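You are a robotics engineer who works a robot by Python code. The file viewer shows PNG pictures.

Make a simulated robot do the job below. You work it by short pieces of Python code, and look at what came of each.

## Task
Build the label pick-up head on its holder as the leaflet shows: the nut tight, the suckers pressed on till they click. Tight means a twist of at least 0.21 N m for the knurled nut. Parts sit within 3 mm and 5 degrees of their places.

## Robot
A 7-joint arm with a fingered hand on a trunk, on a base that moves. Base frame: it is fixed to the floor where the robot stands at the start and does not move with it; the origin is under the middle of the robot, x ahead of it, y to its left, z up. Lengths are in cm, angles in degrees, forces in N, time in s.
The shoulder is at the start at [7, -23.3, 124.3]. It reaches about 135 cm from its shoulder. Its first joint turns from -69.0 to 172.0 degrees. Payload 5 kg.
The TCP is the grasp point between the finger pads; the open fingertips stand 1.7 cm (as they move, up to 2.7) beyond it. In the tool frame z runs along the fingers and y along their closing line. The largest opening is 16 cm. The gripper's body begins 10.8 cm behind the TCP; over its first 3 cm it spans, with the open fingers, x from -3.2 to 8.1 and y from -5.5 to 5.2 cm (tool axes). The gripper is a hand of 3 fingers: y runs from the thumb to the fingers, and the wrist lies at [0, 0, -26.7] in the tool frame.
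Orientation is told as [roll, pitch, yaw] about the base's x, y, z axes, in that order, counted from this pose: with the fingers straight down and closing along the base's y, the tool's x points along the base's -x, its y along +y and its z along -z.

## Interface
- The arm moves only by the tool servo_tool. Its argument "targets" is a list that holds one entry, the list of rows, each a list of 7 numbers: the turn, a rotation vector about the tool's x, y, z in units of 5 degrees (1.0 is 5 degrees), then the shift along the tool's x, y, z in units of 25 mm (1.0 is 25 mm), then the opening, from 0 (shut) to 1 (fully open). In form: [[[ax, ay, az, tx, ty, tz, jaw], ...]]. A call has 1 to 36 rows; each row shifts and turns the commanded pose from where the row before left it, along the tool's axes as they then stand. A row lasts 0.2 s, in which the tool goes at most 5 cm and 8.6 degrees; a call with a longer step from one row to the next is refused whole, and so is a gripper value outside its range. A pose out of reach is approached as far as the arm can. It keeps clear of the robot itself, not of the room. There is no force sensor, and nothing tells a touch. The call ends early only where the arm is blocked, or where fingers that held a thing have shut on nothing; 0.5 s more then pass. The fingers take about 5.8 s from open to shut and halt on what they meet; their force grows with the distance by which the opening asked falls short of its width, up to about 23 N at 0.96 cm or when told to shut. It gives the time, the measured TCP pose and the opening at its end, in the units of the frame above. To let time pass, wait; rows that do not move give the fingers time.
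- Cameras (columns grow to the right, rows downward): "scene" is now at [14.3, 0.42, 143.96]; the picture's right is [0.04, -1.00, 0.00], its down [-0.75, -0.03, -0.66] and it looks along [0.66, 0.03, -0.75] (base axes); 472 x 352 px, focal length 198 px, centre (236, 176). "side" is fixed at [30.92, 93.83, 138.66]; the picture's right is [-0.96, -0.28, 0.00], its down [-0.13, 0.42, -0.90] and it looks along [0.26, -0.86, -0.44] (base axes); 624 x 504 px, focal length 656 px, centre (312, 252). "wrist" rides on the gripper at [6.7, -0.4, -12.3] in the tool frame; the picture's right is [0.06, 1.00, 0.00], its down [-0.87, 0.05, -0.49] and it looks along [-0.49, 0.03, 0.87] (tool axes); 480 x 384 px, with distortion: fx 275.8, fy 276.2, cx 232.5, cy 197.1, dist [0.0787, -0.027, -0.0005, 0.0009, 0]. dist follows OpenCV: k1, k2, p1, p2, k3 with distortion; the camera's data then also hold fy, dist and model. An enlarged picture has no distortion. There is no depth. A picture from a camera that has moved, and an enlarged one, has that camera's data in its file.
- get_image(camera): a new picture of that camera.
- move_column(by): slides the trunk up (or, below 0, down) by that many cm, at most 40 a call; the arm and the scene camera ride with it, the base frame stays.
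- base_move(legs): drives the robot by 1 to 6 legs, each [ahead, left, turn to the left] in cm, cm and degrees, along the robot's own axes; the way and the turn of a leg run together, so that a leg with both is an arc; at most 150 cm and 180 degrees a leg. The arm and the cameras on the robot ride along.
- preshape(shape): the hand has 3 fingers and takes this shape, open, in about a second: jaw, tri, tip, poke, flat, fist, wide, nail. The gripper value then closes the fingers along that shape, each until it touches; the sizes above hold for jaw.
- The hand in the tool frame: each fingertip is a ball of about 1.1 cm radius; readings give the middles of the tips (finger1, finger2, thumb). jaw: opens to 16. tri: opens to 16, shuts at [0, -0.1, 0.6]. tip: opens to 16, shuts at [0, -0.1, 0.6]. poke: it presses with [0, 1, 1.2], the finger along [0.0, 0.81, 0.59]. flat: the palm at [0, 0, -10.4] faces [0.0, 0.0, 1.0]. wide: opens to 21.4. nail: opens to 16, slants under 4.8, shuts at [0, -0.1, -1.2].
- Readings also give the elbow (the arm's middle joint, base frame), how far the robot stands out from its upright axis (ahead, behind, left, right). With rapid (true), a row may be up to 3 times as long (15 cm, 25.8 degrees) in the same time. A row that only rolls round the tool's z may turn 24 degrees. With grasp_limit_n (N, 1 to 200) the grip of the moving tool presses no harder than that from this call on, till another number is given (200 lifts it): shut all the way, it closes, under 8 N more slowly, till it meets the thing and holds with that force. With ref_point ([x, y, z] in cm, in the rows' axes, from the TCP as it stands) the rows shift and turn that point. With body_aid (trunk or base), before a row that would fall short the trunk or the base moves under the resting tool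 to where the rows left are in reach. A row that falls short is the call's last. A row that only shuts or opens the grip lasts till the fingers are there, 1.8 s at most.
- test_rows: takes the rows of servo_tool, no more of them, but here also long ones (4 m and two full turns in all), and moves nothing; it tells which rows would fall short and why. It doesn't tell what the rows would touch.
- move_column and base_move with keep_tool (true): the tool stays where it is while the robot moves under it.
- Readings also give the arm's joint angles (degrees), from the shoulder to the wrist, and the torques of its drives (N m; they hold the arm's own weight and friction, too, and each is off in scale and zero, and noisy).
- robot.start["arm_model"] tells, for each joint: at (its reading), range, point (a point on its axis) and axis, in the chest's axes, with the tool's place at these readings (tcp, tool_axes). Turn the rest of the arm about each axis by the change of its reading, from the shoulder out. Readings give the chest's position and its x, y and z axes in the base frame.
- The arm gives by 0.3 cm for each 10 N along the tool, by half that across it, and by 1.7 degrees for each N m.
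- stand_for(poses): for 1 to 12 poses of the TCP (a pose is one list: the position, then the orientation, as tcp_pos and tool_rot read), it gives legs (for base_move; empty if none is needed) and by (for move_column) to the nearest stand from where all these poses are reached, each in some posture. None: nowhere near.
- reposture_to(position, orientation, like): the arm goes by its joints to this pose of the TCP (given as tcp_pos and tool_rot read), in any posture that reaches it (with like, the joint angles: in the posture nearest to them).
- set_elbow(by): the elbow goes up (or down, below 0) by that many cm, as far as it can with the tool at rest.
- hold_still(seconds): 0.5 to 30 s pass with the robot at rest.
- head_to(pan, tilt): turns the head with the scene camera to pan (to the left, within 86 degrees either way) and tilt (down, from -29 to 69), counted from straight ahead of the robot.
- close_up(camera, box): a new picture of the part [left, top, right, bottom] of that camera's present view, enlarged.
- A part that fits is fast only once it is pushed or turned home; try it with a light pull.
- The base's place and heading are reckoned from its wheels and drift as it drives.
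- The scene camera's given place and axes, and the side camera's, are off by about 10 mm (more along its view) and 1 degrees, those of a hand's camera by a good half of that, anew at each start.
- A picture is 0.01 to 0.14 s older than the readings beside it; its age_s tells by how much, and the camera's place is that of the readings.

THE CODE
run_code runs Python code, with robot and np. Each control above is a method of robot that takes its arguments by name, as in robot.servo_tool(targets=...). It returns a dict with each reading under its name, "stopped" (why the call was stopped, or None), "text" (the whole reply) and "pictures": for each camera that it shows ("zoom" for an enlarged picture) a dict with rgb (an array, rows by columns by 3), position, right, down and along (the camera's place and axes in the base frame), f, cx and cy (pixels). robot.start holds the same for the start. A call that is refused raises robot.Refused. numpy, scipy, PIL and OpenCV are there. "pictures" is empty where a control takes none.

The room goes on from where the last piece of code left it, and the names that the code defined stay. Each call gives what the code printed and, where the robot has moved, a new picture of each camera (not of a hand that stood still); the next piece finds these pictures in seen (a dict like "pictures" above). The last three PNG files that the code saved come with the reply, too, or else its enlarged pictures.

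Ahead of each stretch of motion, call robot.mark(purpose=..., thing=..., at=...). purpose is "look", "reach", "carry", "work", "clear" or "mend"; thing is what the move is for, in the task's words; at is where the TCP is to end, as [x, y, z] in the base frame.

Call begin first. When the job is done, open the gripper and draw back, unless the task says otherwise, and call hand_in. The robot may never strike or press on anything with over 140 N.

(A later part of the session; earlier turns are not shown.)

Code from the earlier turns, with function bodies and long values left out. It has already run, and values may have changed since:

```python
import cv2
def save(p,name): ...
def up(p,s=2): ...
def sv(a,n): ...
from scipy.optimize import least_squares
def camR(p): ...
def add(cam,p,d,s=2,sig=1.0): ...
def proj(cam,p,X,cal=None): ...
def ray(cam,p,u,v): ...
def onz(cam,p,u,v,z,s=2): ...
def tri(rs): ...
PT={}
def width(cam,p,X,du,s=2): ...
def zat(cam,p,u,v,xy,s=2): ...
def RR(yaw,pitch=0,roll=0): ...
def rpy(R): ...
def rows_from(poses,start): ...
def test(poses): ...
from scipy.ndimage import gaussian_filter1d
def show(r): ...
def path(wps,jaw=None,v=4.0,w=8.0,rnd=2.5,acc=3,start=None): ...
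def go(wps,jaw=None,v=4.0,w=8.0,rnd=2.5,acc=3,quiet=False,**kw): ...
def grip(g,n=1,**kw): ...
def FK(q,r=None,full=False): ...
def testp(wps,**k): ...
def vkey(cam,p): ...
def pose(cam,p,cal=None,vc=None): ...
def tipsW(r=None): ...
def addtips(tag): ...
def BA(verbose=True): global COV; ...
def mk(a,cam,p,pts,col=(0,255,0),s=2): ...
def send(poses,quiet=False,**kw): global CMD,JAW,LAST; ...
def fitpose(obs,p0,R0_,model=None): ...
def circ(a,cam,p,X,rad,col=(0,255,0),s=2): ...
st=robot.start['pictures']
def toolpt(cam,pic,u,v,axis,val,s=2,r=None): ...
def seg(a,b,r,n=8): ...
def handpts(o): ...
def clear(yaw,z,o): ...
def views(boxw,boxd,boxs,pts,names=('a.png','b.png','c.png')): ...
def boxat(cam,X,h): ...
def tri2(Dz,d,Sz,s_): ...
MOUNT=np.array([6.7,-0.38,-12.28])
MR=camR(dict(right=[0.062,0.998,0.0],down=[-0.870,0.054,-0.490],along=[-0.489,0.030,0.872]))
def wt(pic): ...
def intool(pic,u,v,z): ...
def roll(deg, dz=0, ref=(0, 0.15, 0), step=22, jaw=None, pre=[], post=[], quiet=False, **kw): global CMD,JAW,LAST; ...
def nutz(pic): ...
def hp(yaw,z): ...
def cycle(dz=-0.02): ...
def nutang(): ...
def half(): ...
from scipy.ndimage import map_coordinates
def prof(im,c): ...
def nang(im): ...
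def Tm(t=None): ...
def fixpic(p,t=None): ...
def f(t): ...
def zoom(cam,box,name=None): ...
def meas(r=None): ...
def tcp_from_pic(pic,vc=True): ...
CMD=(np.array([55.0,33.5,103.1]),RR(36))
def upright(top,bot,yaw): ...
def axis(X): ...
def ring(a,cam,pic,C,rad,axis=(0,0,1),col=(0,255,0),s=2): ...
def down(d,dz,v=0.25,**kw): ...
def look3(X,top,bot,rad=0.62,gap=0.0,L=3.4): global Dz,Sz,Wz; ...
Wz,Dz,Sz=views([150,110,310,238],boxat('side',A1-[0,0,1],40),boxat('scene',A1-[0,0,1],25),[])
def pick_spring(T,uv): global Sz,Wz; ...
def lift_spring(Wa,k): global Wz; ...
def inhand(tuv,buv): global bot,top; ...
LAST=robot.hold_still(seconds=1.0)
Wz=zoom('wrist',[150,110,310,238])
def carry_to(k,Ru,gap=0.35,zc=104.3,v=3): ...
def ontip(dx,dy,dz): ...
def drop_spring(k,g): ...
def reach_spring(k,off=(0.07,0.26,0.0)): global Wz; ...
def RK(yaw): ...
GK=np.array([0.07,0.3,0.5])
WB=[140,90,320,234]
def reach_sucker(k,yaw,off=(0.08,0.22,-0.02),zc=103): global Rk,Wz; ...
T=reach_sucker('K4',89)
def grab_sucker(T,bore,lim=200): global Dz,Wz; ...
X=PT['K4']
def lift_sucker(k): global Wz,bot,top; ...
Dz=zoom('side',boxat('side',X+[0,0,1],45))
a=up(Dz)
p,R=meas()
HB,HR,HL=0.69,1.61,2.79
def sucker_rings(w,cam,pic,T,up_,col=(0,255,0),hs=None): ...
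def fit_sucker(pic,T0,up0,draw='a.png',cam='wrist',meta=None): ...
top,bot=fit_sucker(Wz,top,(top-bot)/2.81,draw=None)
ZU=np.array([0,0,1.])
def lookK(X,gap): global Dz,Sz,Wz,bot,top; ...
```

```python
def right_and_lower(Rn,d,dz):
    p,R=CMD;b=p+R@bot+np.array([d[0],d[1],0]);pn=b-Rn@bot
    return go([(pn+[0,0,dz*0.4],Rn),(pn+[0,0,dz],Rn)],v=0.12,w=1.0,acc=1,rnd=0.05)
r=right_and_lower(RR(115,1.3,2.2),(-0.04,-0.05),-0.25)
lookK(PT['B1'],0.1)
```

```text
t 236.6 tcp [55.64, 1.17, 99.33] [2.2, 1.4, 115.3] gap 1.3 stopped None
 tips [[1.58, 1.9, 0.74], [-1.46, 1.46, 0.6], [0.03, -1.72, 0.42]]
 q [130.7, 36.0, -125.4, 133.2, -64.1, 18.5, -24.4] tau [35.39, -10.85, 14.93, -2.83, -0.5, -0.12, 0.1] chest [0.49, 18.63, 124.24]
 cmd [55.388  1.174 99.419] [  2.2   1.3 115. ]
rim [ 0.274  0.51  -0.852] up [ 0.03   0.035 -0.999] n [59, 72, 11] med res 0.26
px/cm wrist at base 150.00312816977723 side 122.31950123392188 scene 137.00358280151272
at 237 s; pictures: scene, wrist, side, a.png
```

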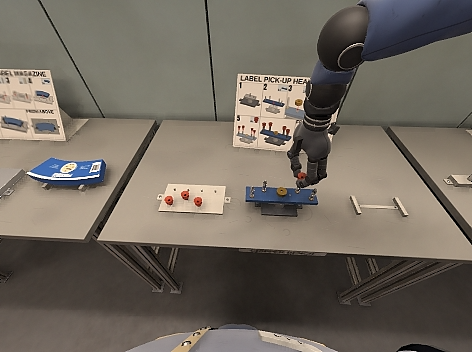

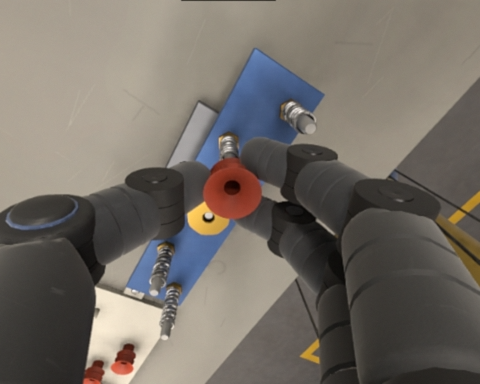

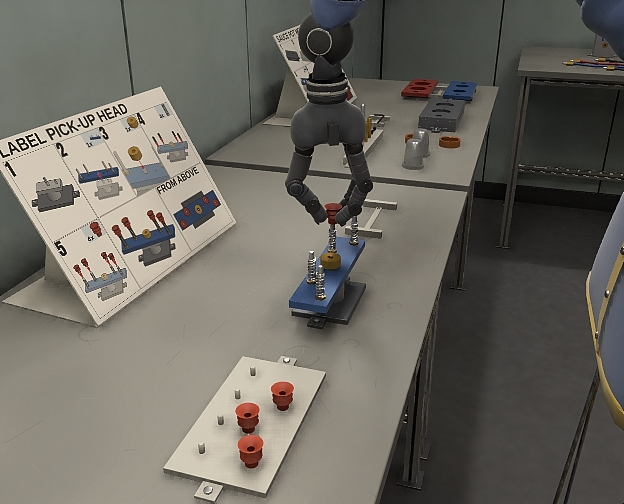

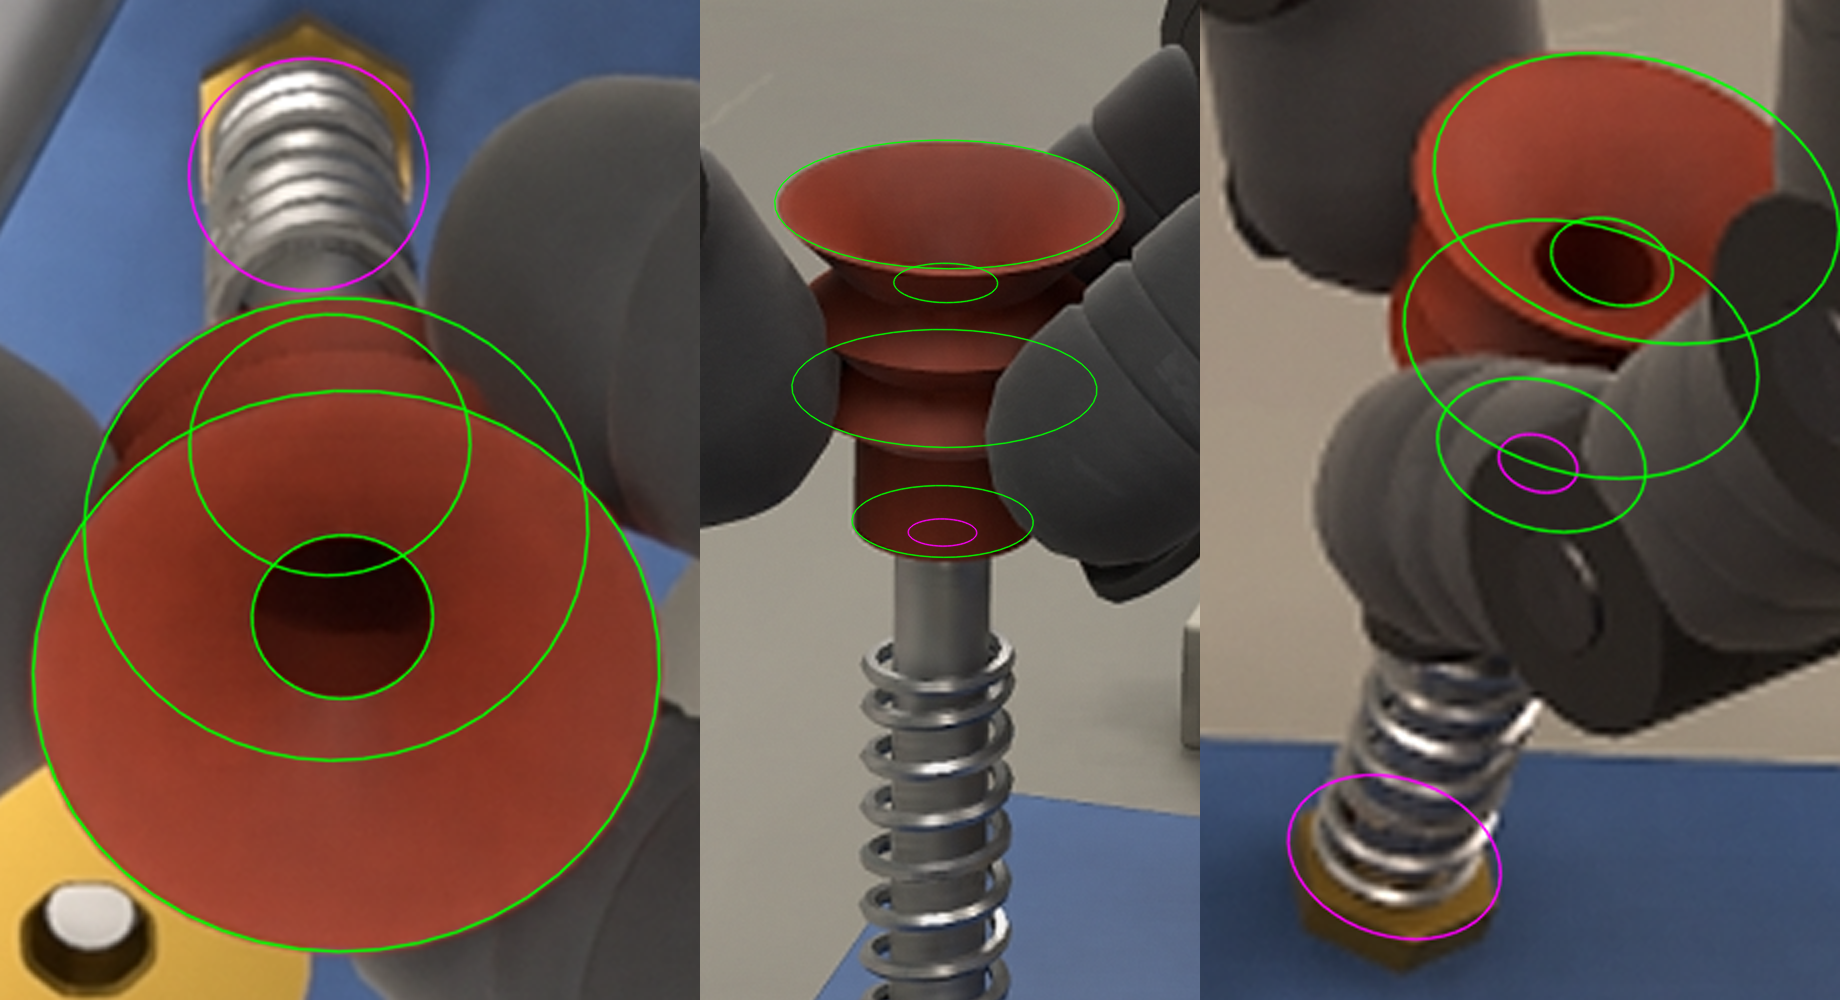

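```python
r=ontip(0.04,-0.13,-0.7)
lookK(PT['B1'],-0.6)
```

```text
t 238.1 tcp [55.73, 0.93, 98.69] [2.0, 1.3, 115.3] gap 1.3 stopped None
 tips [[1.54, 1.81, 0.63], [-1.46, 1.46, 0.6], [0.03, -1.72, 0.42]]
 q [130.6, 36.0, -126.3, 133.2, -63.4, 17.9, -24.7] tau [33.36, -10.08, 12.8, -1.98, -1.64, -0.33, 0.1] chest [0.54, 18.79, 124.03]
 cmd [55.428  1.044 98.719] [  2.2   1.3 115. ]
rim [ 0.282  0.502 -0.872] up [ 0.036  0.034 -0.999] n [59, 72, 11] med res 0.42
px/cm wrist at base 154.95220380224046 side 122.31950123392188 scene 137.08798348303577
at 238 s; pictures: scene, wrist, side, a.png
```

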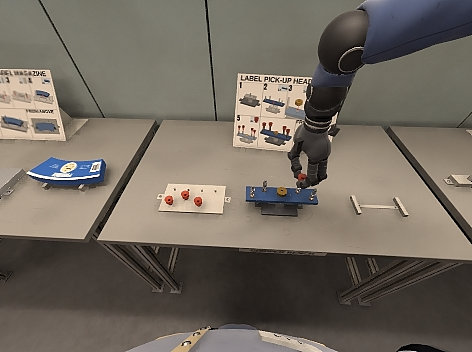

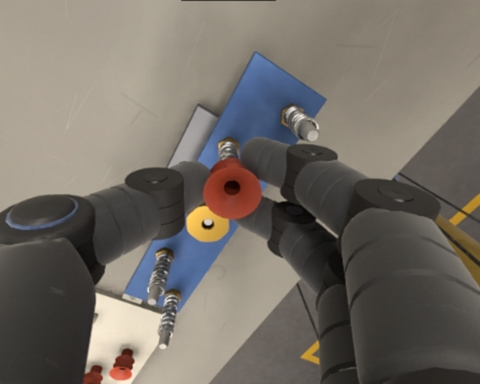

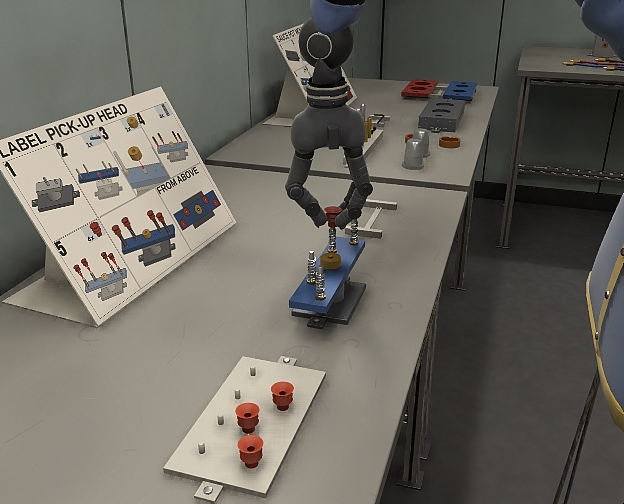

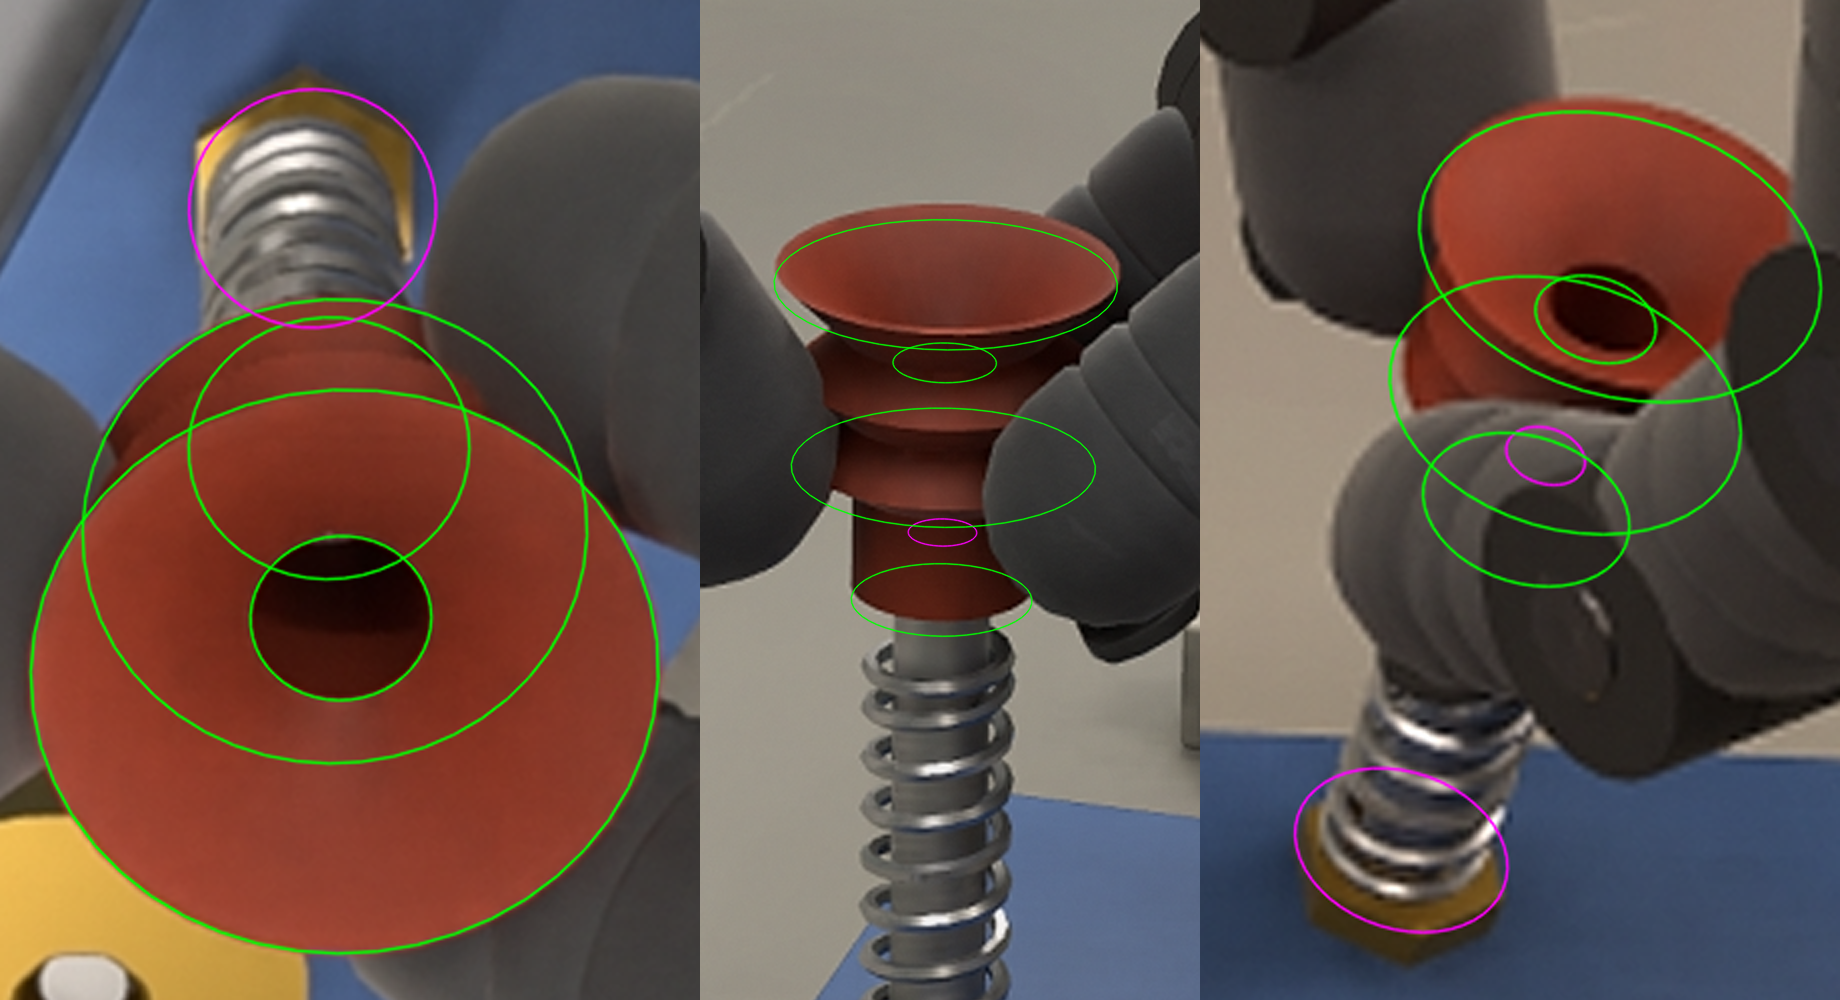

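```python
def depth(X):
    global Dz
    Dz=zoom('side',boxat('side',X+[0,0,0.3],32));im=np.asarray(Dz['rgb']).astype(float);red=(im[...,0]-im[...,1])/(im.sum(2)+20)
    u=int(proj('side',Dz,X+[0,0,2])[0]);col=red[:,u-6:u+7].mean(1)
    j=np.argmax(col>0.12);v=j-1+(0.12-col[j-1])/(col[j]-col[j-1])+0.5
    hs=np.linspace(-3,1,41);th=np.linspace(0,2*np.pi,90)
    vs=[proj('side',Dz,X+np.c_[1.39*np.cos(th),1.39*np.sin(th),np.full(90,h+HL)])[:,1].min() for h in hs]
    return -np.interp(-v,-np.array(vs),hs)
def force(tau0,r=None):
    r=r or LAST;P,R,pts,axs=FK(r['joint angles'],r,True)
    J=np.cross(axs,(P-pts)/100)[:6];W=np.array([1,1,1,1,3,3.])
    return -np.linalg.lstsq(J*W[:,None],(np.array(r['joint torques'])-tau0)[:6]*W,rcond=None)[0]
TAU0=np.array([35.4,-10.2,14.7,-2.5,-0.5,-0.14,0.1])
def press(X,dz,d=(0,0),v=0.25):
    go([(CMD[0]+[d[0],d[1],-dz],CMD[1])],v=v,acc=1,quiet=True)
    dp=depth(X);F=force(TAU0);print('cmd z',round(CMD[0][2],2),'tcp',LAST['tcp_pos'],'gap',LAST['finger_gap'],'depth',round(dp,3),'F',F.round(1));return dp,F
B1=PT['B1'];print(depth(B1),force(TAU0))
dp,F=press(B1,0.7,(0,0.07))
if F[2]<14: dp,F=press(B1,0.45)
lookK(B1,-dp)
```

```text
0.4653071450596674 [-0.526  3.134  3.852]
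cmd z 98.02 tcp [55.78, 1.02, 98.34] gap 1.3 depth 0.894 F [0.1 0.6 8.3]
cmd z 97.57 tcp [55.65, 0.89, 98.11] gap 1.58 depth 0.894 F [-0.2  1.5 20.5]
rim [ 0.303  0.482 -1.029] up [ 0.044  0.031 -0.999] n [59, 72, 11] med res 0.29
px/cm wrist at base 158.20454325014015 side 122.31950123392188 scene 136.715347395266
at 240 s; pictures: scene, wrist, side, a.png
```

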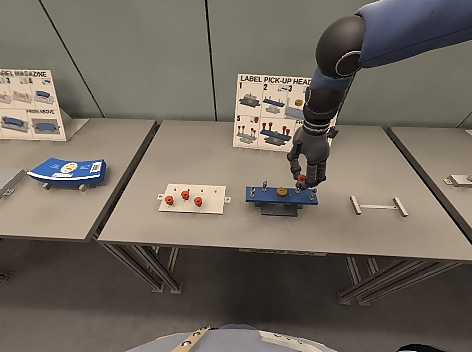

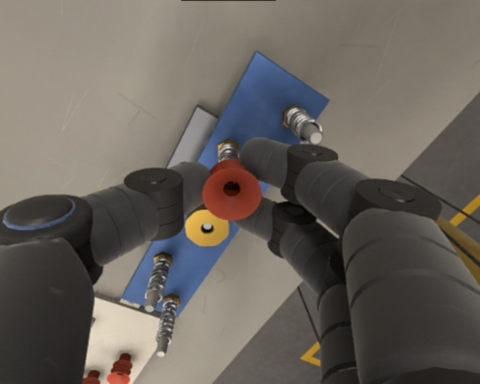

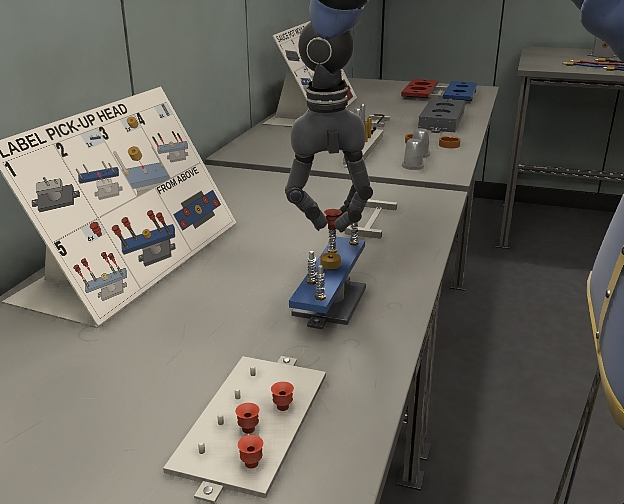

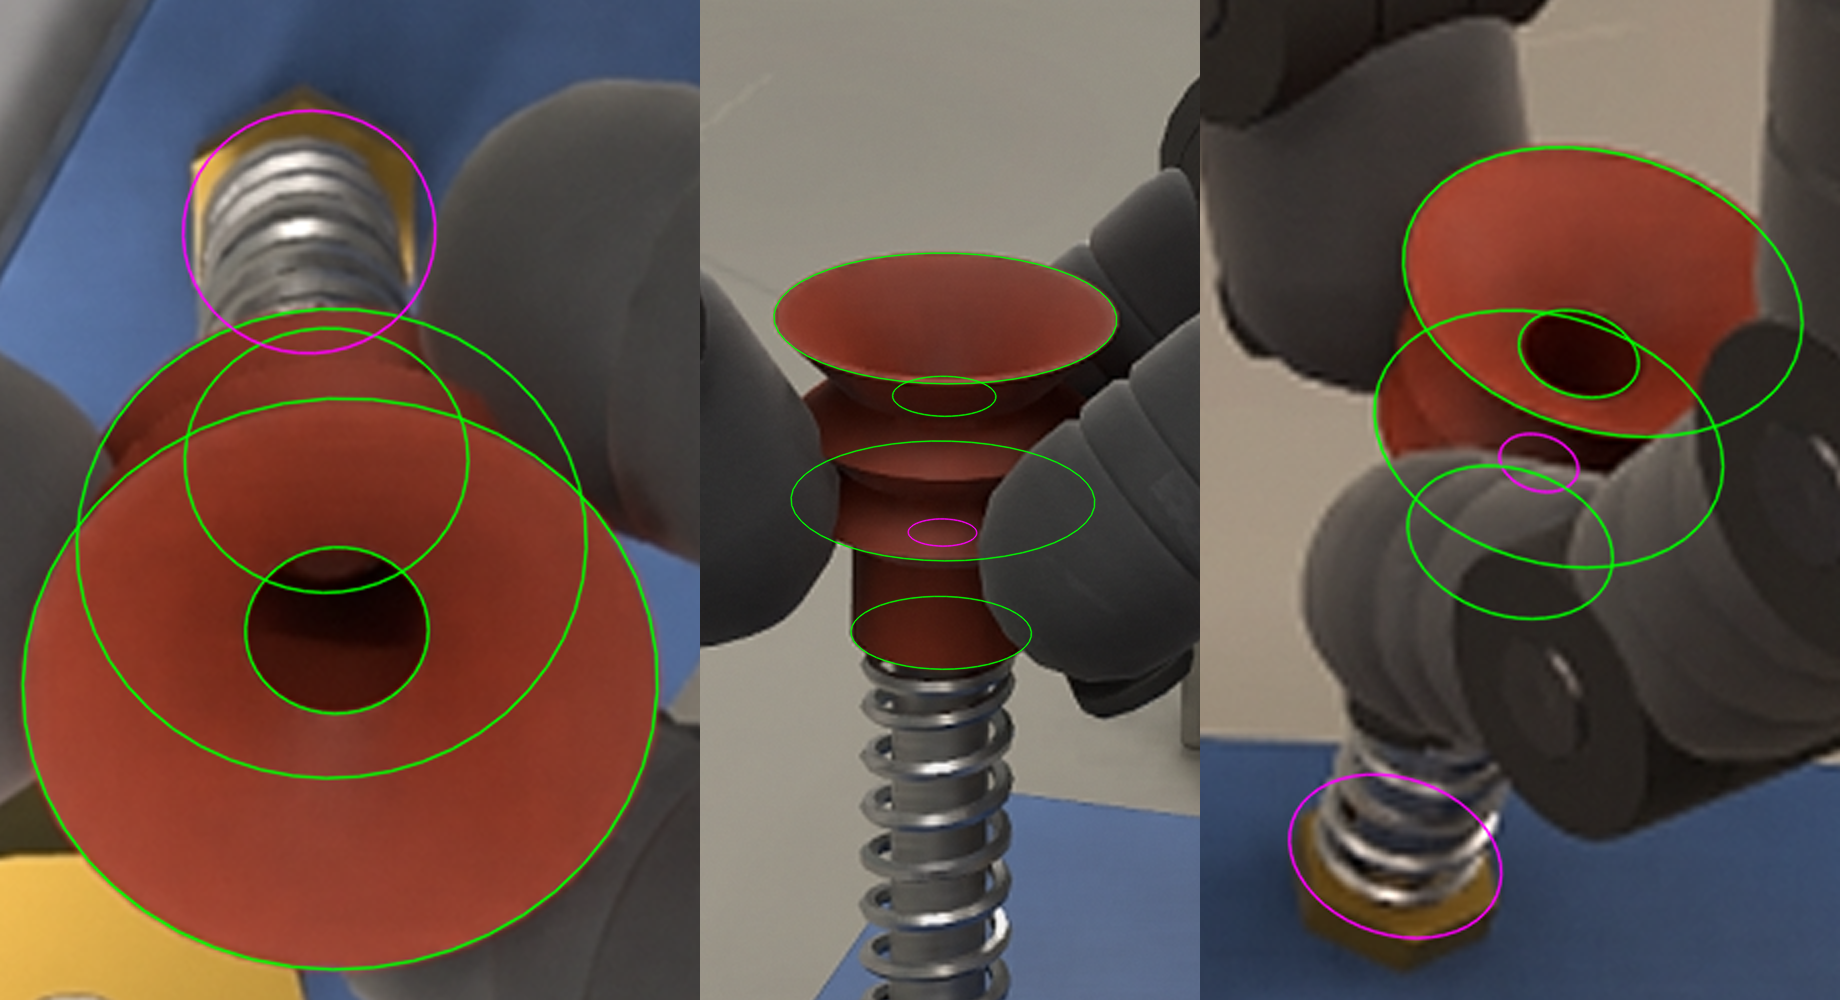

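```python
Lz=zoom('side',[100,195,190,275]);Lf=zoom('side',[0,80,245,330])
# rectify the leaflet with its corners
c3=[tri([ray('scene',st['scene'],*a),ray('side',st['side'],*b)])[0] for a,b in (((295,79),(162,87)),((283,155),(235.5,223.5)),((191,146),(98,326)))]
e1=(c3[1]-c3[2]);e1/=np.linalg.norm(e1);e2=c3[0]-c3[1];e2-=e1*(e2@e1);H_=np.linalg.norm(e2);e2/=H_;print(c3,H_,np.linalg.norm(c3[1]-c3[2]))
def rect(cam,pic,u0,u1,v0,v1,k=90):
    U,V=np.meshgrid(np.arange(u0,u1,1/k),np.arange(v1,v0,-1/k));P=c3[2]+U[...,None]*e1+V[...,None]*e2;uv=(proj(cam,pic,P)-0.5).astype(np.float32)
    return cv2.remap(np.asarray(pic['rgb']).astype(np.uint8),uv[...,0],uv[...,1],cv2.INTER_CUBIC)
sv(rect('side',Lz,11,27,2,14.5,80),'a.png')
```

```text
[array([ 94.683, -19.482, 112.6  ]), array([ 80.155, -17.623,  86.434]), array([85.081, 23.723, 86.39 ])] 29.986109445555524 41.638478753308576
at 240 s; pictures: a.png
```

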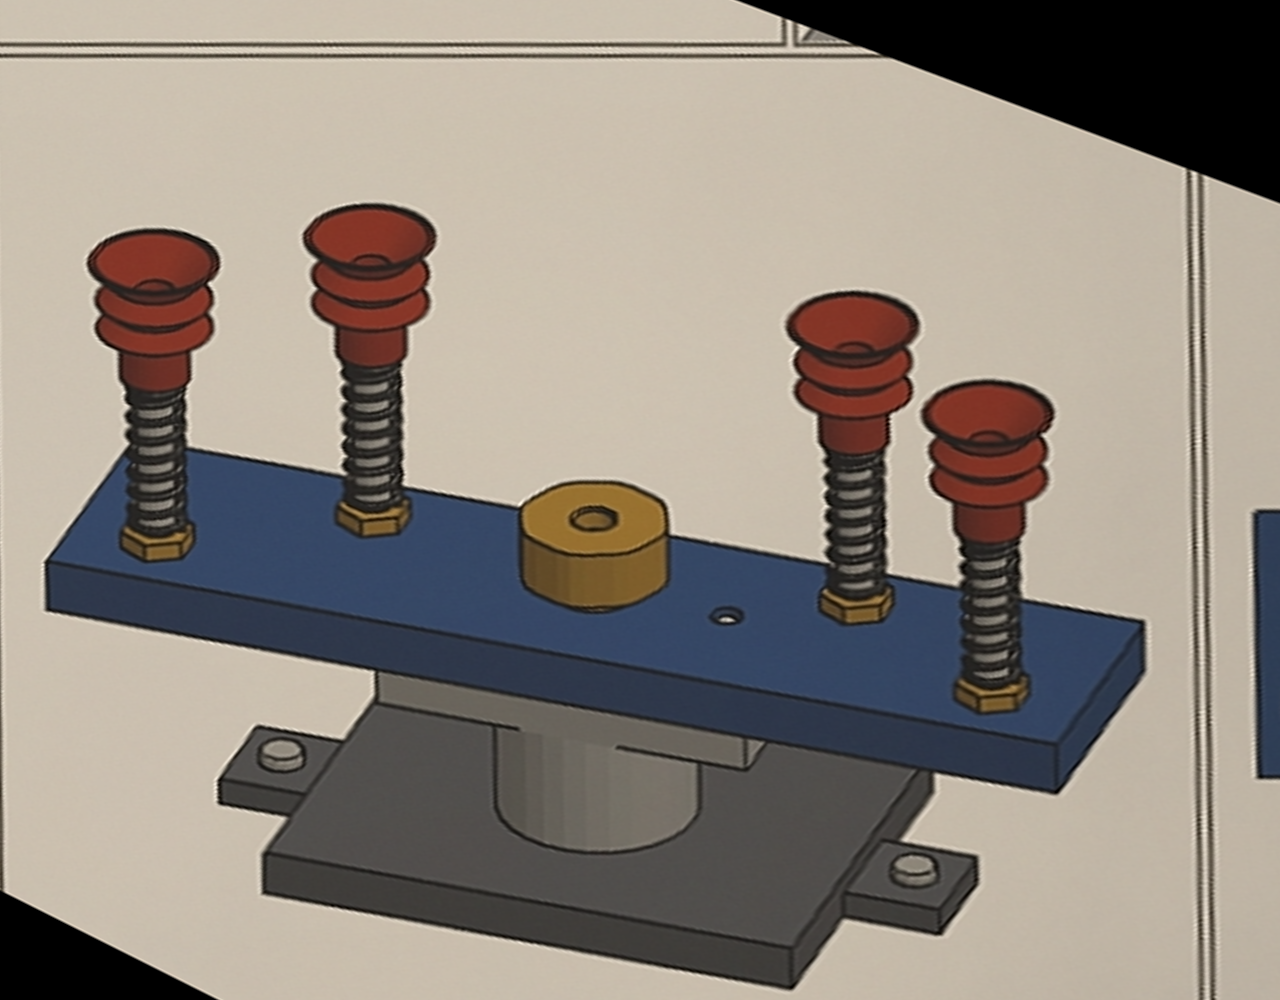

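```python
robot.mark(purpose='work',thing='sucker',at=list(CMD[0]+[0,0,0.8]))
dp,F=press(B1,-0.72)
if F[2]>-2.5: dp,F=press(B1,-0.12)
Wz=zoom('wrist',WB);fit_sucker(Wz,top,(top-bot)/HL);sv(up(Dz),'b.png')
```

```text
cmd z 98.29 tcp [55.82, 0.95, 98.28] gap 1.56 depth 0.893 F [ 0.3  1.8 -3.2]
rim [ 0.3    0.479 -0.945] up [ 0.045  0.035 -0.998] n [59, 72, 11] med res 0.26
at 241 s; pictures: scene, wrist, side, a.png, b.png
```

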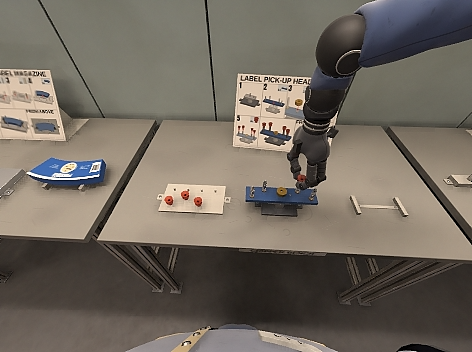

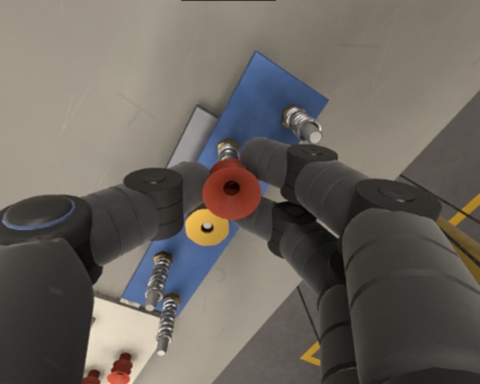

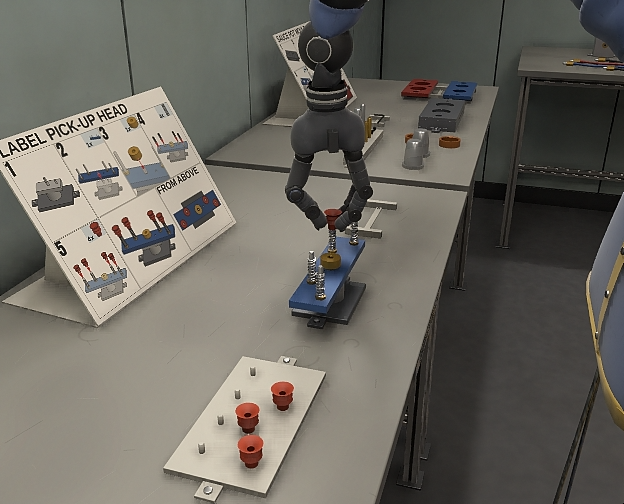

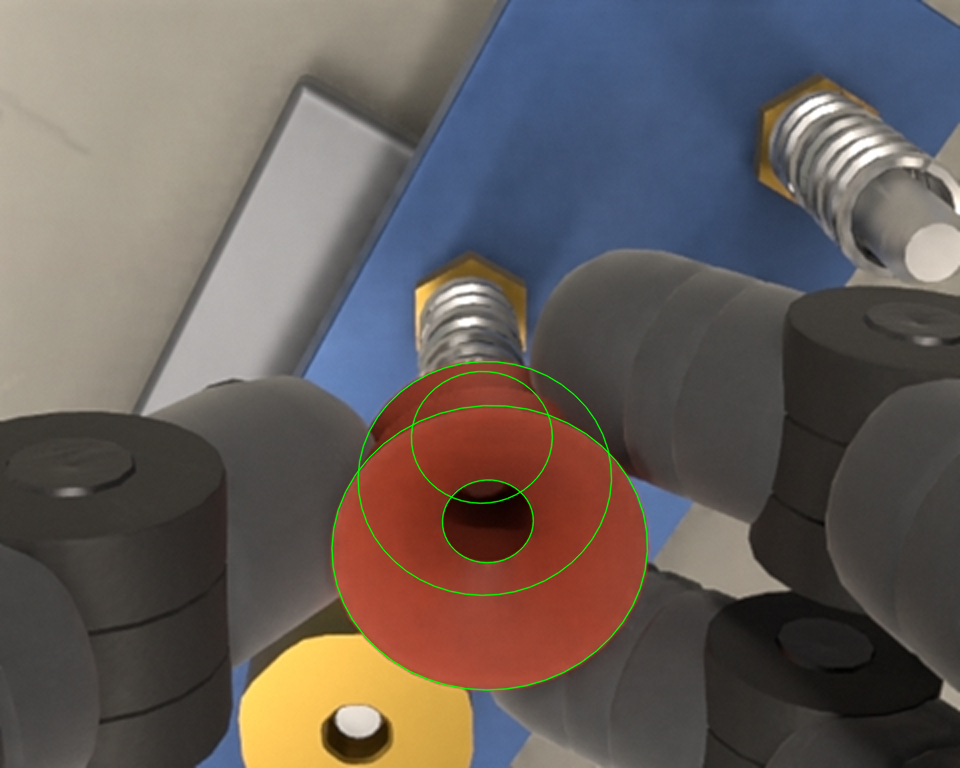

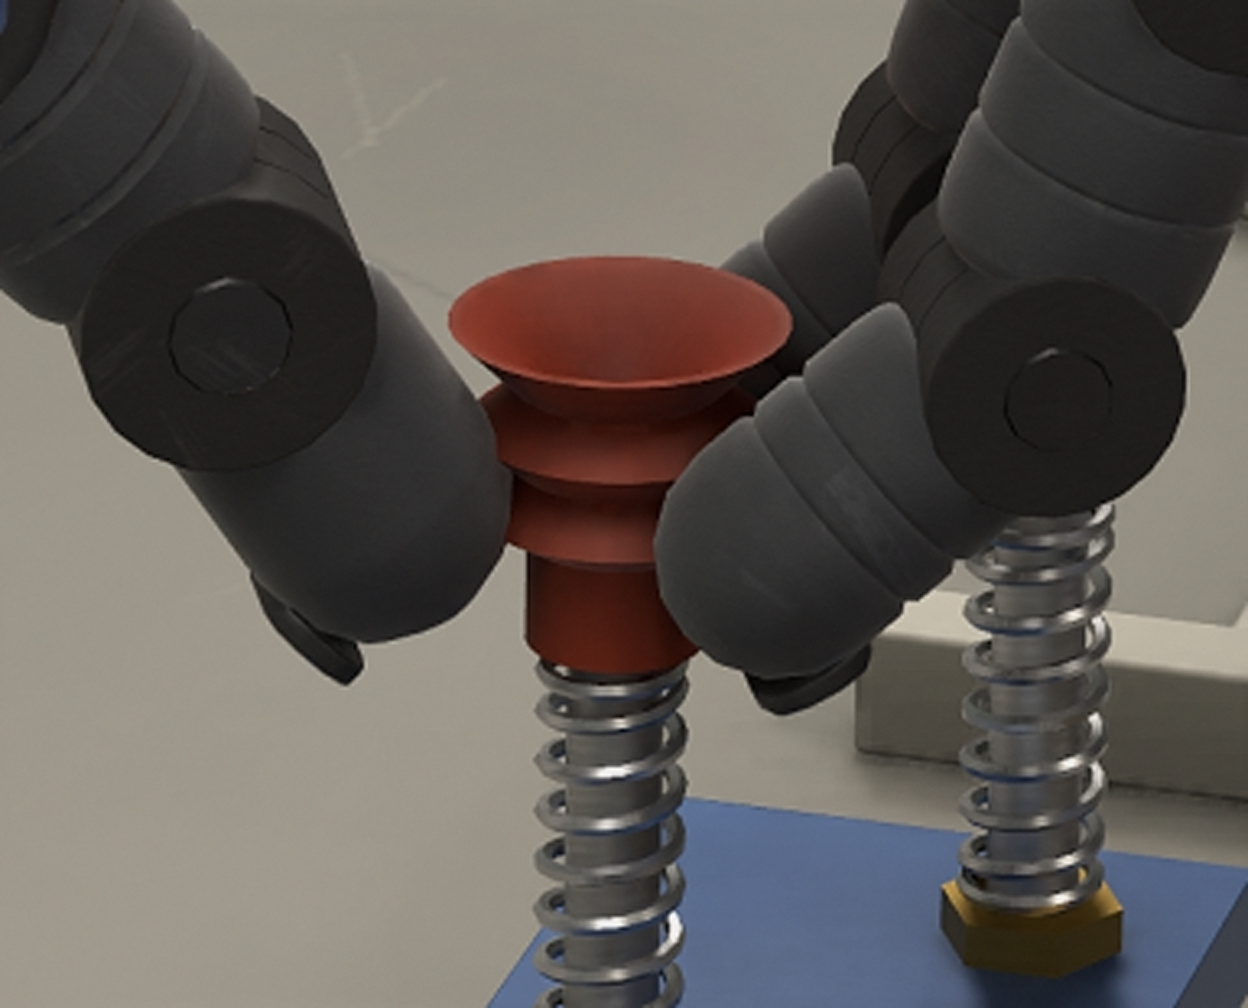

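```python
dp,F=press(B1,-0.12)
print('offset',B1+[0,0,-0.894]-(CMD[0]+CMD[1]@bot))
def release_sucker(X):
    robot.mark(purpose='clear',thing='sucker',at=list(CMD[0]+[0,0,5]))
    grip(0.21);print('depth after',depth(X))
if dp>0.87:
    release_sucker(B1);sv(up(Dz),'b.png')
    GK=np.array([0.1,0.45,0.5])
    T=reach_sucker('K3',92,off=(0.05,0.24,-0.02),zc=103.3)
```

```text
cmd z 98.41 tcp [55.82, 0.96, 98.33] gap 1.45 depth 0.893 F [ 0.2  1.2 -4.7]
offset [ 0.092  0.424 -0.255]
t 242.7 tcp [55.76, 0.97, 98.45] [2.1, 1.5, 115.3] gap 3.43 stopped None
 tips [[1.51, 2.78, 0.65], [-1.48, 2.78, 0.59], [-0.01, -2.79, 0.43]]
 q [129.0, 36.5, -124.6, 133.2, -65.0, 17.3, -24.7] tau [34.72, -10.55, 14.73, -2.21, -0.49, -0.14, 0.13] chest [0.49, 18.61, 124.25]
 cmd [55.428  1.114 98.409] [  2.2   1.3 115. ]
depth after 0.8929875287168464
t 246.7 tcp [53.09, 33.72, 92.36] [2.0, -0.1, 92.2] gap 3.21 stopped None
 tips [[1.55, 2.75, 0.54], [-1.47, 2.64, 0.57], [0.02, -2.82, 0.55]]
 q [116.7, 3.6, -112.5, 118.5, -58.9, 15.7, 21.4] tau [41.5, 3.33, 16.46, -1.21, -0.21, -0.19, 0.19] chest [0.46, 18.9, 124.15]
 cmd [53.078 33.956 92.361] [ 2.  0. 92.]
expected rim px [481.744 413.422] bore [480.264 388.437]
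at 247 s; pictures: scene, wrist, side, b.png, a.png
```

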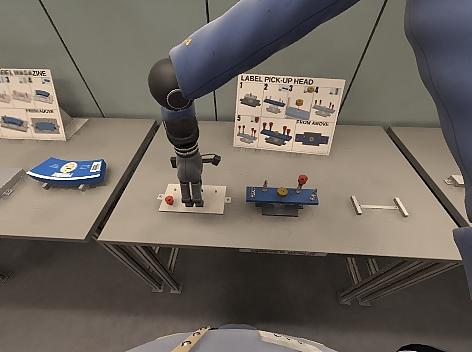

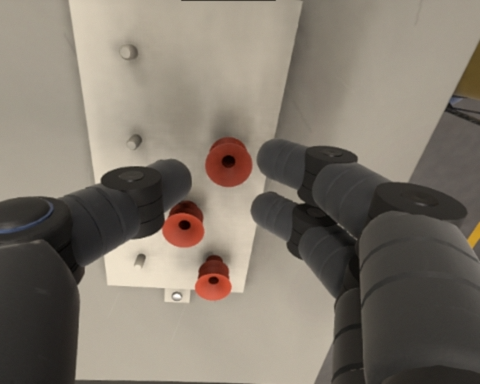

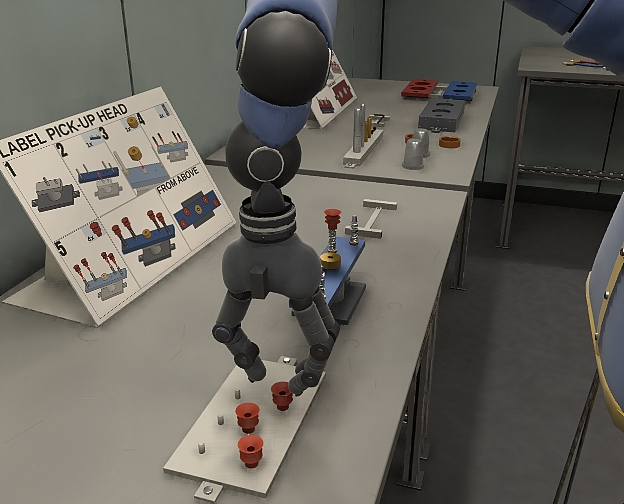

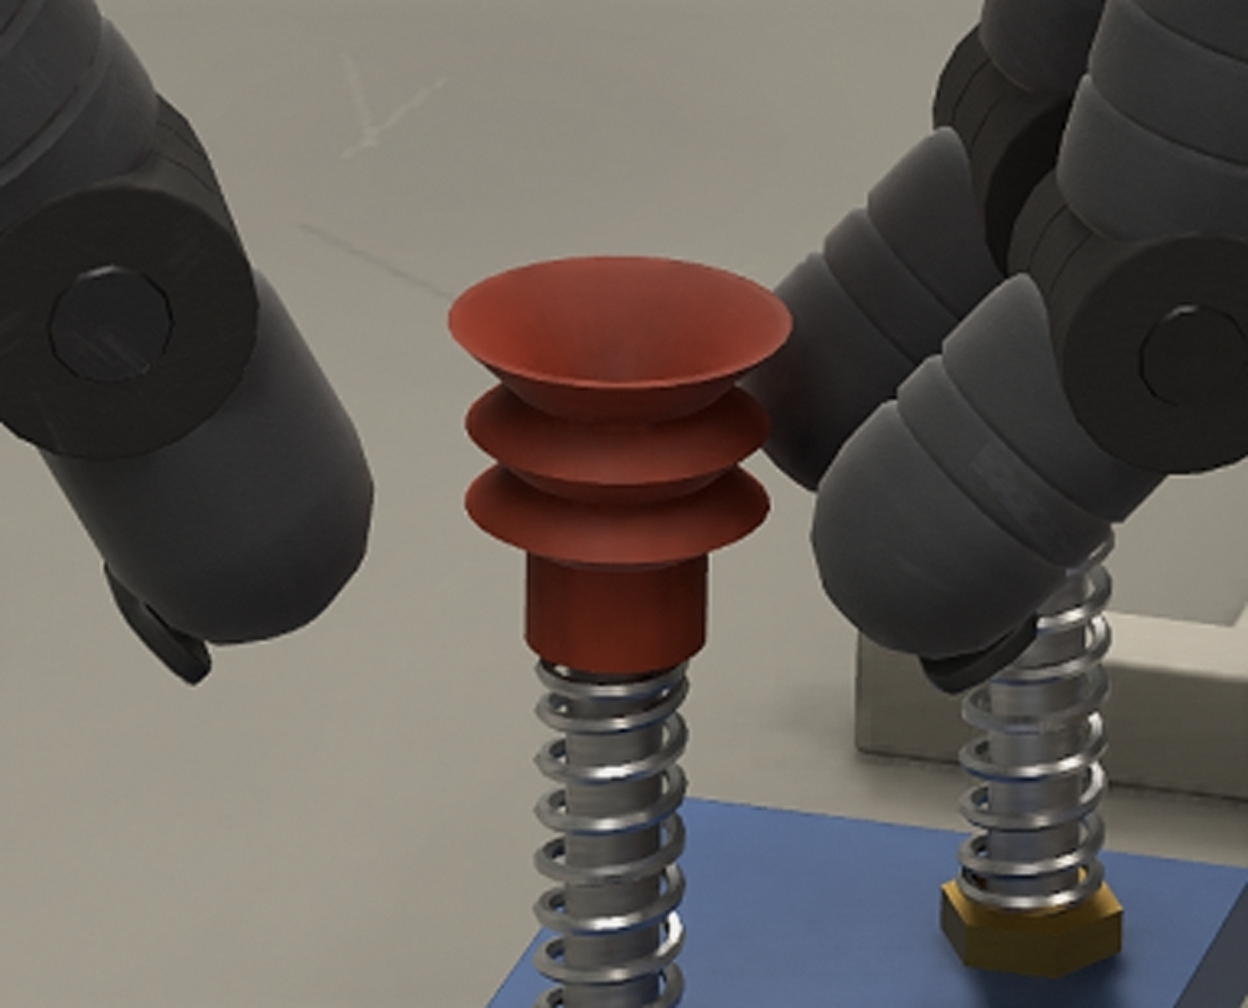

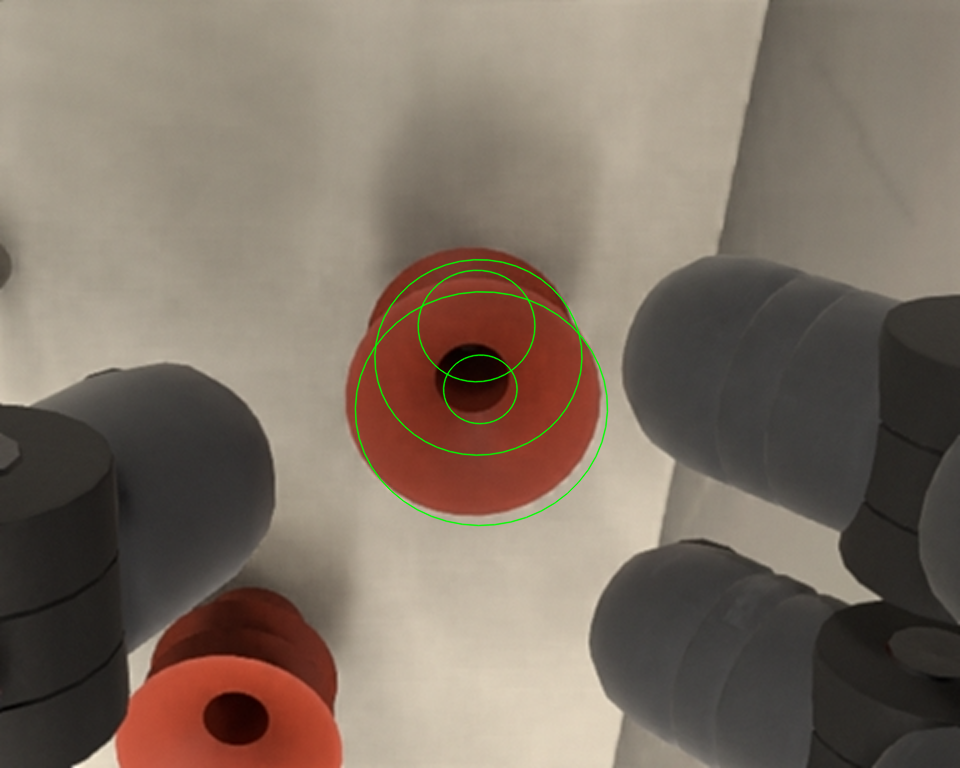

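```python
up_=Rk.T@ZU;print('check of fit on a standing sucker',fit_sucker(Wz,T,up_,draw=None),up_)
grab_sucker(T,(476,380));lift_sucker('A1')
```

```text
rim [0.179 0.275 2.797] up [-0.012  0.039 -0.999] n [54, 72, 14] med res 0.05
check of fit on a standing sucker (array([0.179, 0.275, 2.797]), array([0.212, 0.166, 5.584])) [ 0.     0.035 -0.999]
corr [ 0.049 -0.083  0.   ]
t 249.8 tcp [53.25, 33.65, 88.9] [2.0, -0.1, 92.2] gap 1.57 stopped None
 tips [[1.54, 1.91, 0.51], [-1.56, 1.6, 0.48], [0.03, -1.72, 0.36]]
 q [114.0, 2.9, -114.2, 118.1, -58.4, 12.6, 21.0] tau [42.09, 2.83, 16.39, -0.23, -0.25, -0.05, 0.2] chest [0.46, 18.91, 124.15]
 cmd [53.127 33.873 88.961] [ 2.  0. 92.]
t 251.3 tcp [53.16, 33.79, 91.62] [2.0, -0.1, 92.2] gap 1.47 stopped None
 tips [[1.54, 1.91, 0.51], [-1.49, 1.34, 0.49], [0.03, -1.72, 0.36]]
 q [116.3, 3.4, -112.9, 118.5, -58.7, 15.1, 21.4] tau [41.03, 3.09, 16.09, -1.5, -0.29, -0.02, 0.07] chest [0.56, 18.92, 124.25]
 cmd [53.127 33.873 91.561] [ 2.  0. 92.]
rim [ 0.243  0.602 -0.838] up [ 0.075  0.043 -0.996] n [59, 72, 12] med res 0.26
[ 2.445  4.288 89.092]
at 251 s; pictures: scene, wrist, side, a.png
```

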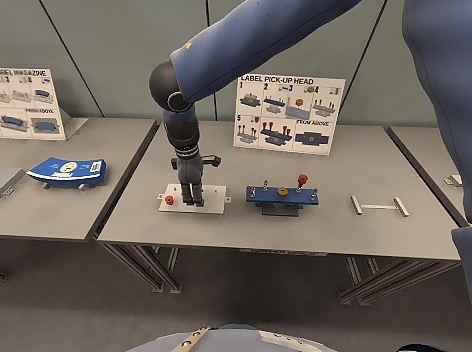

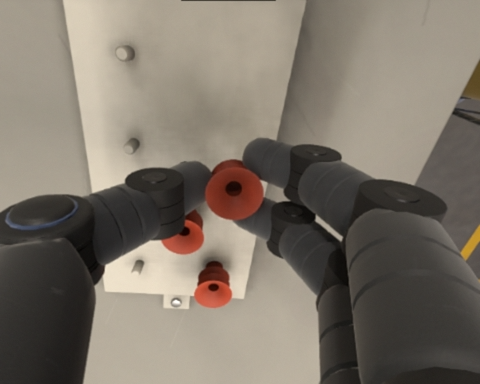

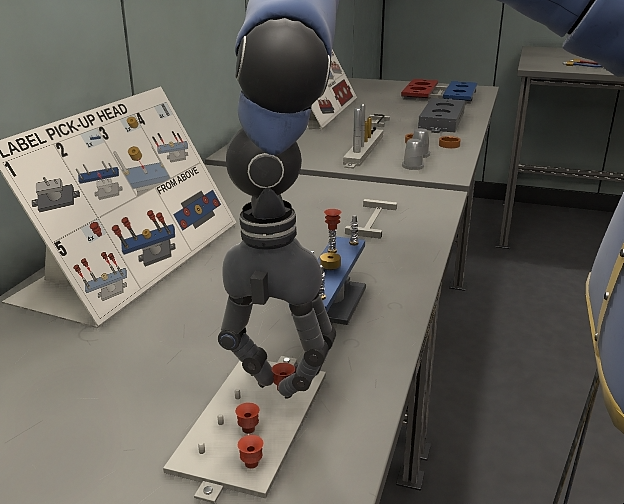

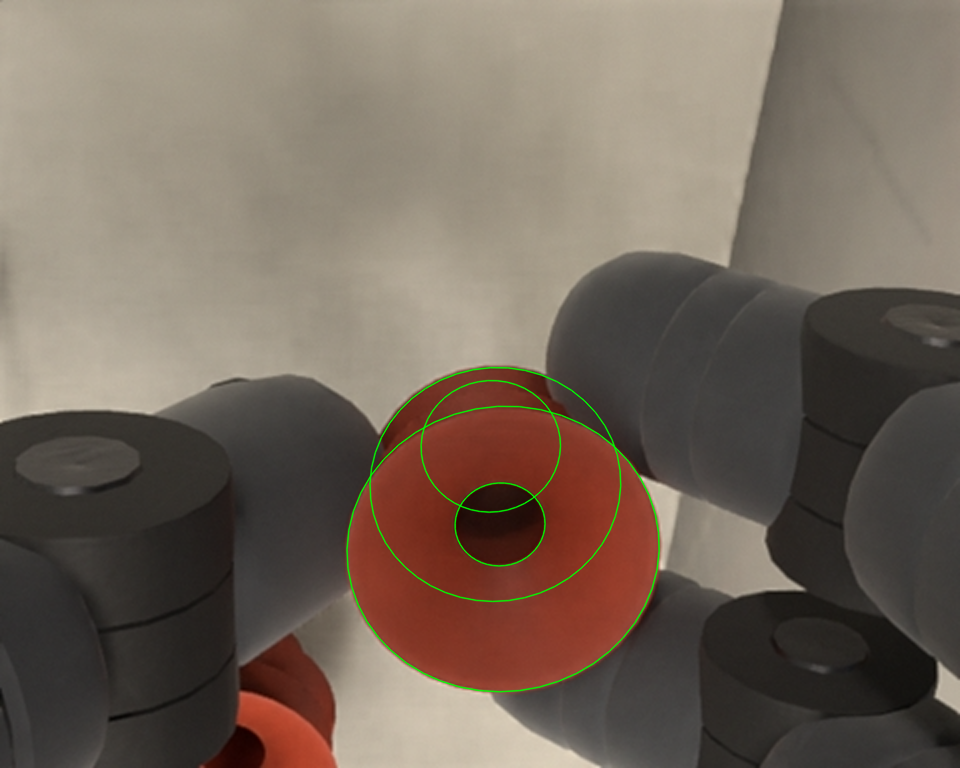

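```python
OFF=np.array([0.12,0.33,-0.05])
top=np.array([0.26,0.56,-0.845]);u_=np.array([0.03,0.035,-0.999]);bot=top-u_/np.linalg.norm(u_)*HL
r=carry_to('A1',RR(88,1.3,2.2),gap=0.5,zc=103.5)
lookK(PT['A1'],0.5)
print(top,bot,(top-bot)/HL, rpy(upright(top,bot,88)))
p,R=meas();print(p+R@bot-PT['A1'])
```

```text
t 256.5 tcp [53.33, -2.96, 99.8] [2.3, 1.2, 88.2] gap 1.55 stopped None
 tips [[1.47, 1.94, 0.5], [-1.6, 1.52, 0.48], [-0.01, -1.64, 0.38]]
 q [130.1, 43.3, -123.1, 136.2, -68.8, 19.0, -0.7] tau [31.57, -13.41, 14.74, -2.64, -0.33, -0.09, 0.12] chest [0.56, 18.46, 124.18]
 cmd [52.934 -2.912 99.788] [ 2.2  1.3 88. ]
rim [ 0.326  0.574 -0.885] up [ 0.045  0.038 -0.998] n [59, 72, 12] med res 0.26
px/cm wrist at base 147.6897357785604 side 118.53012996202825 scene 141.37936762202588
[ 0.326  0.574 -0.885] [0.202 0.468 1.9  ] [ 0.045  0.038 -0.998] [ 2.164  2.559 88.048]
[0.139 0.016 0.606]
at 257 s; pictures: scene, wrist, side, a.png
```

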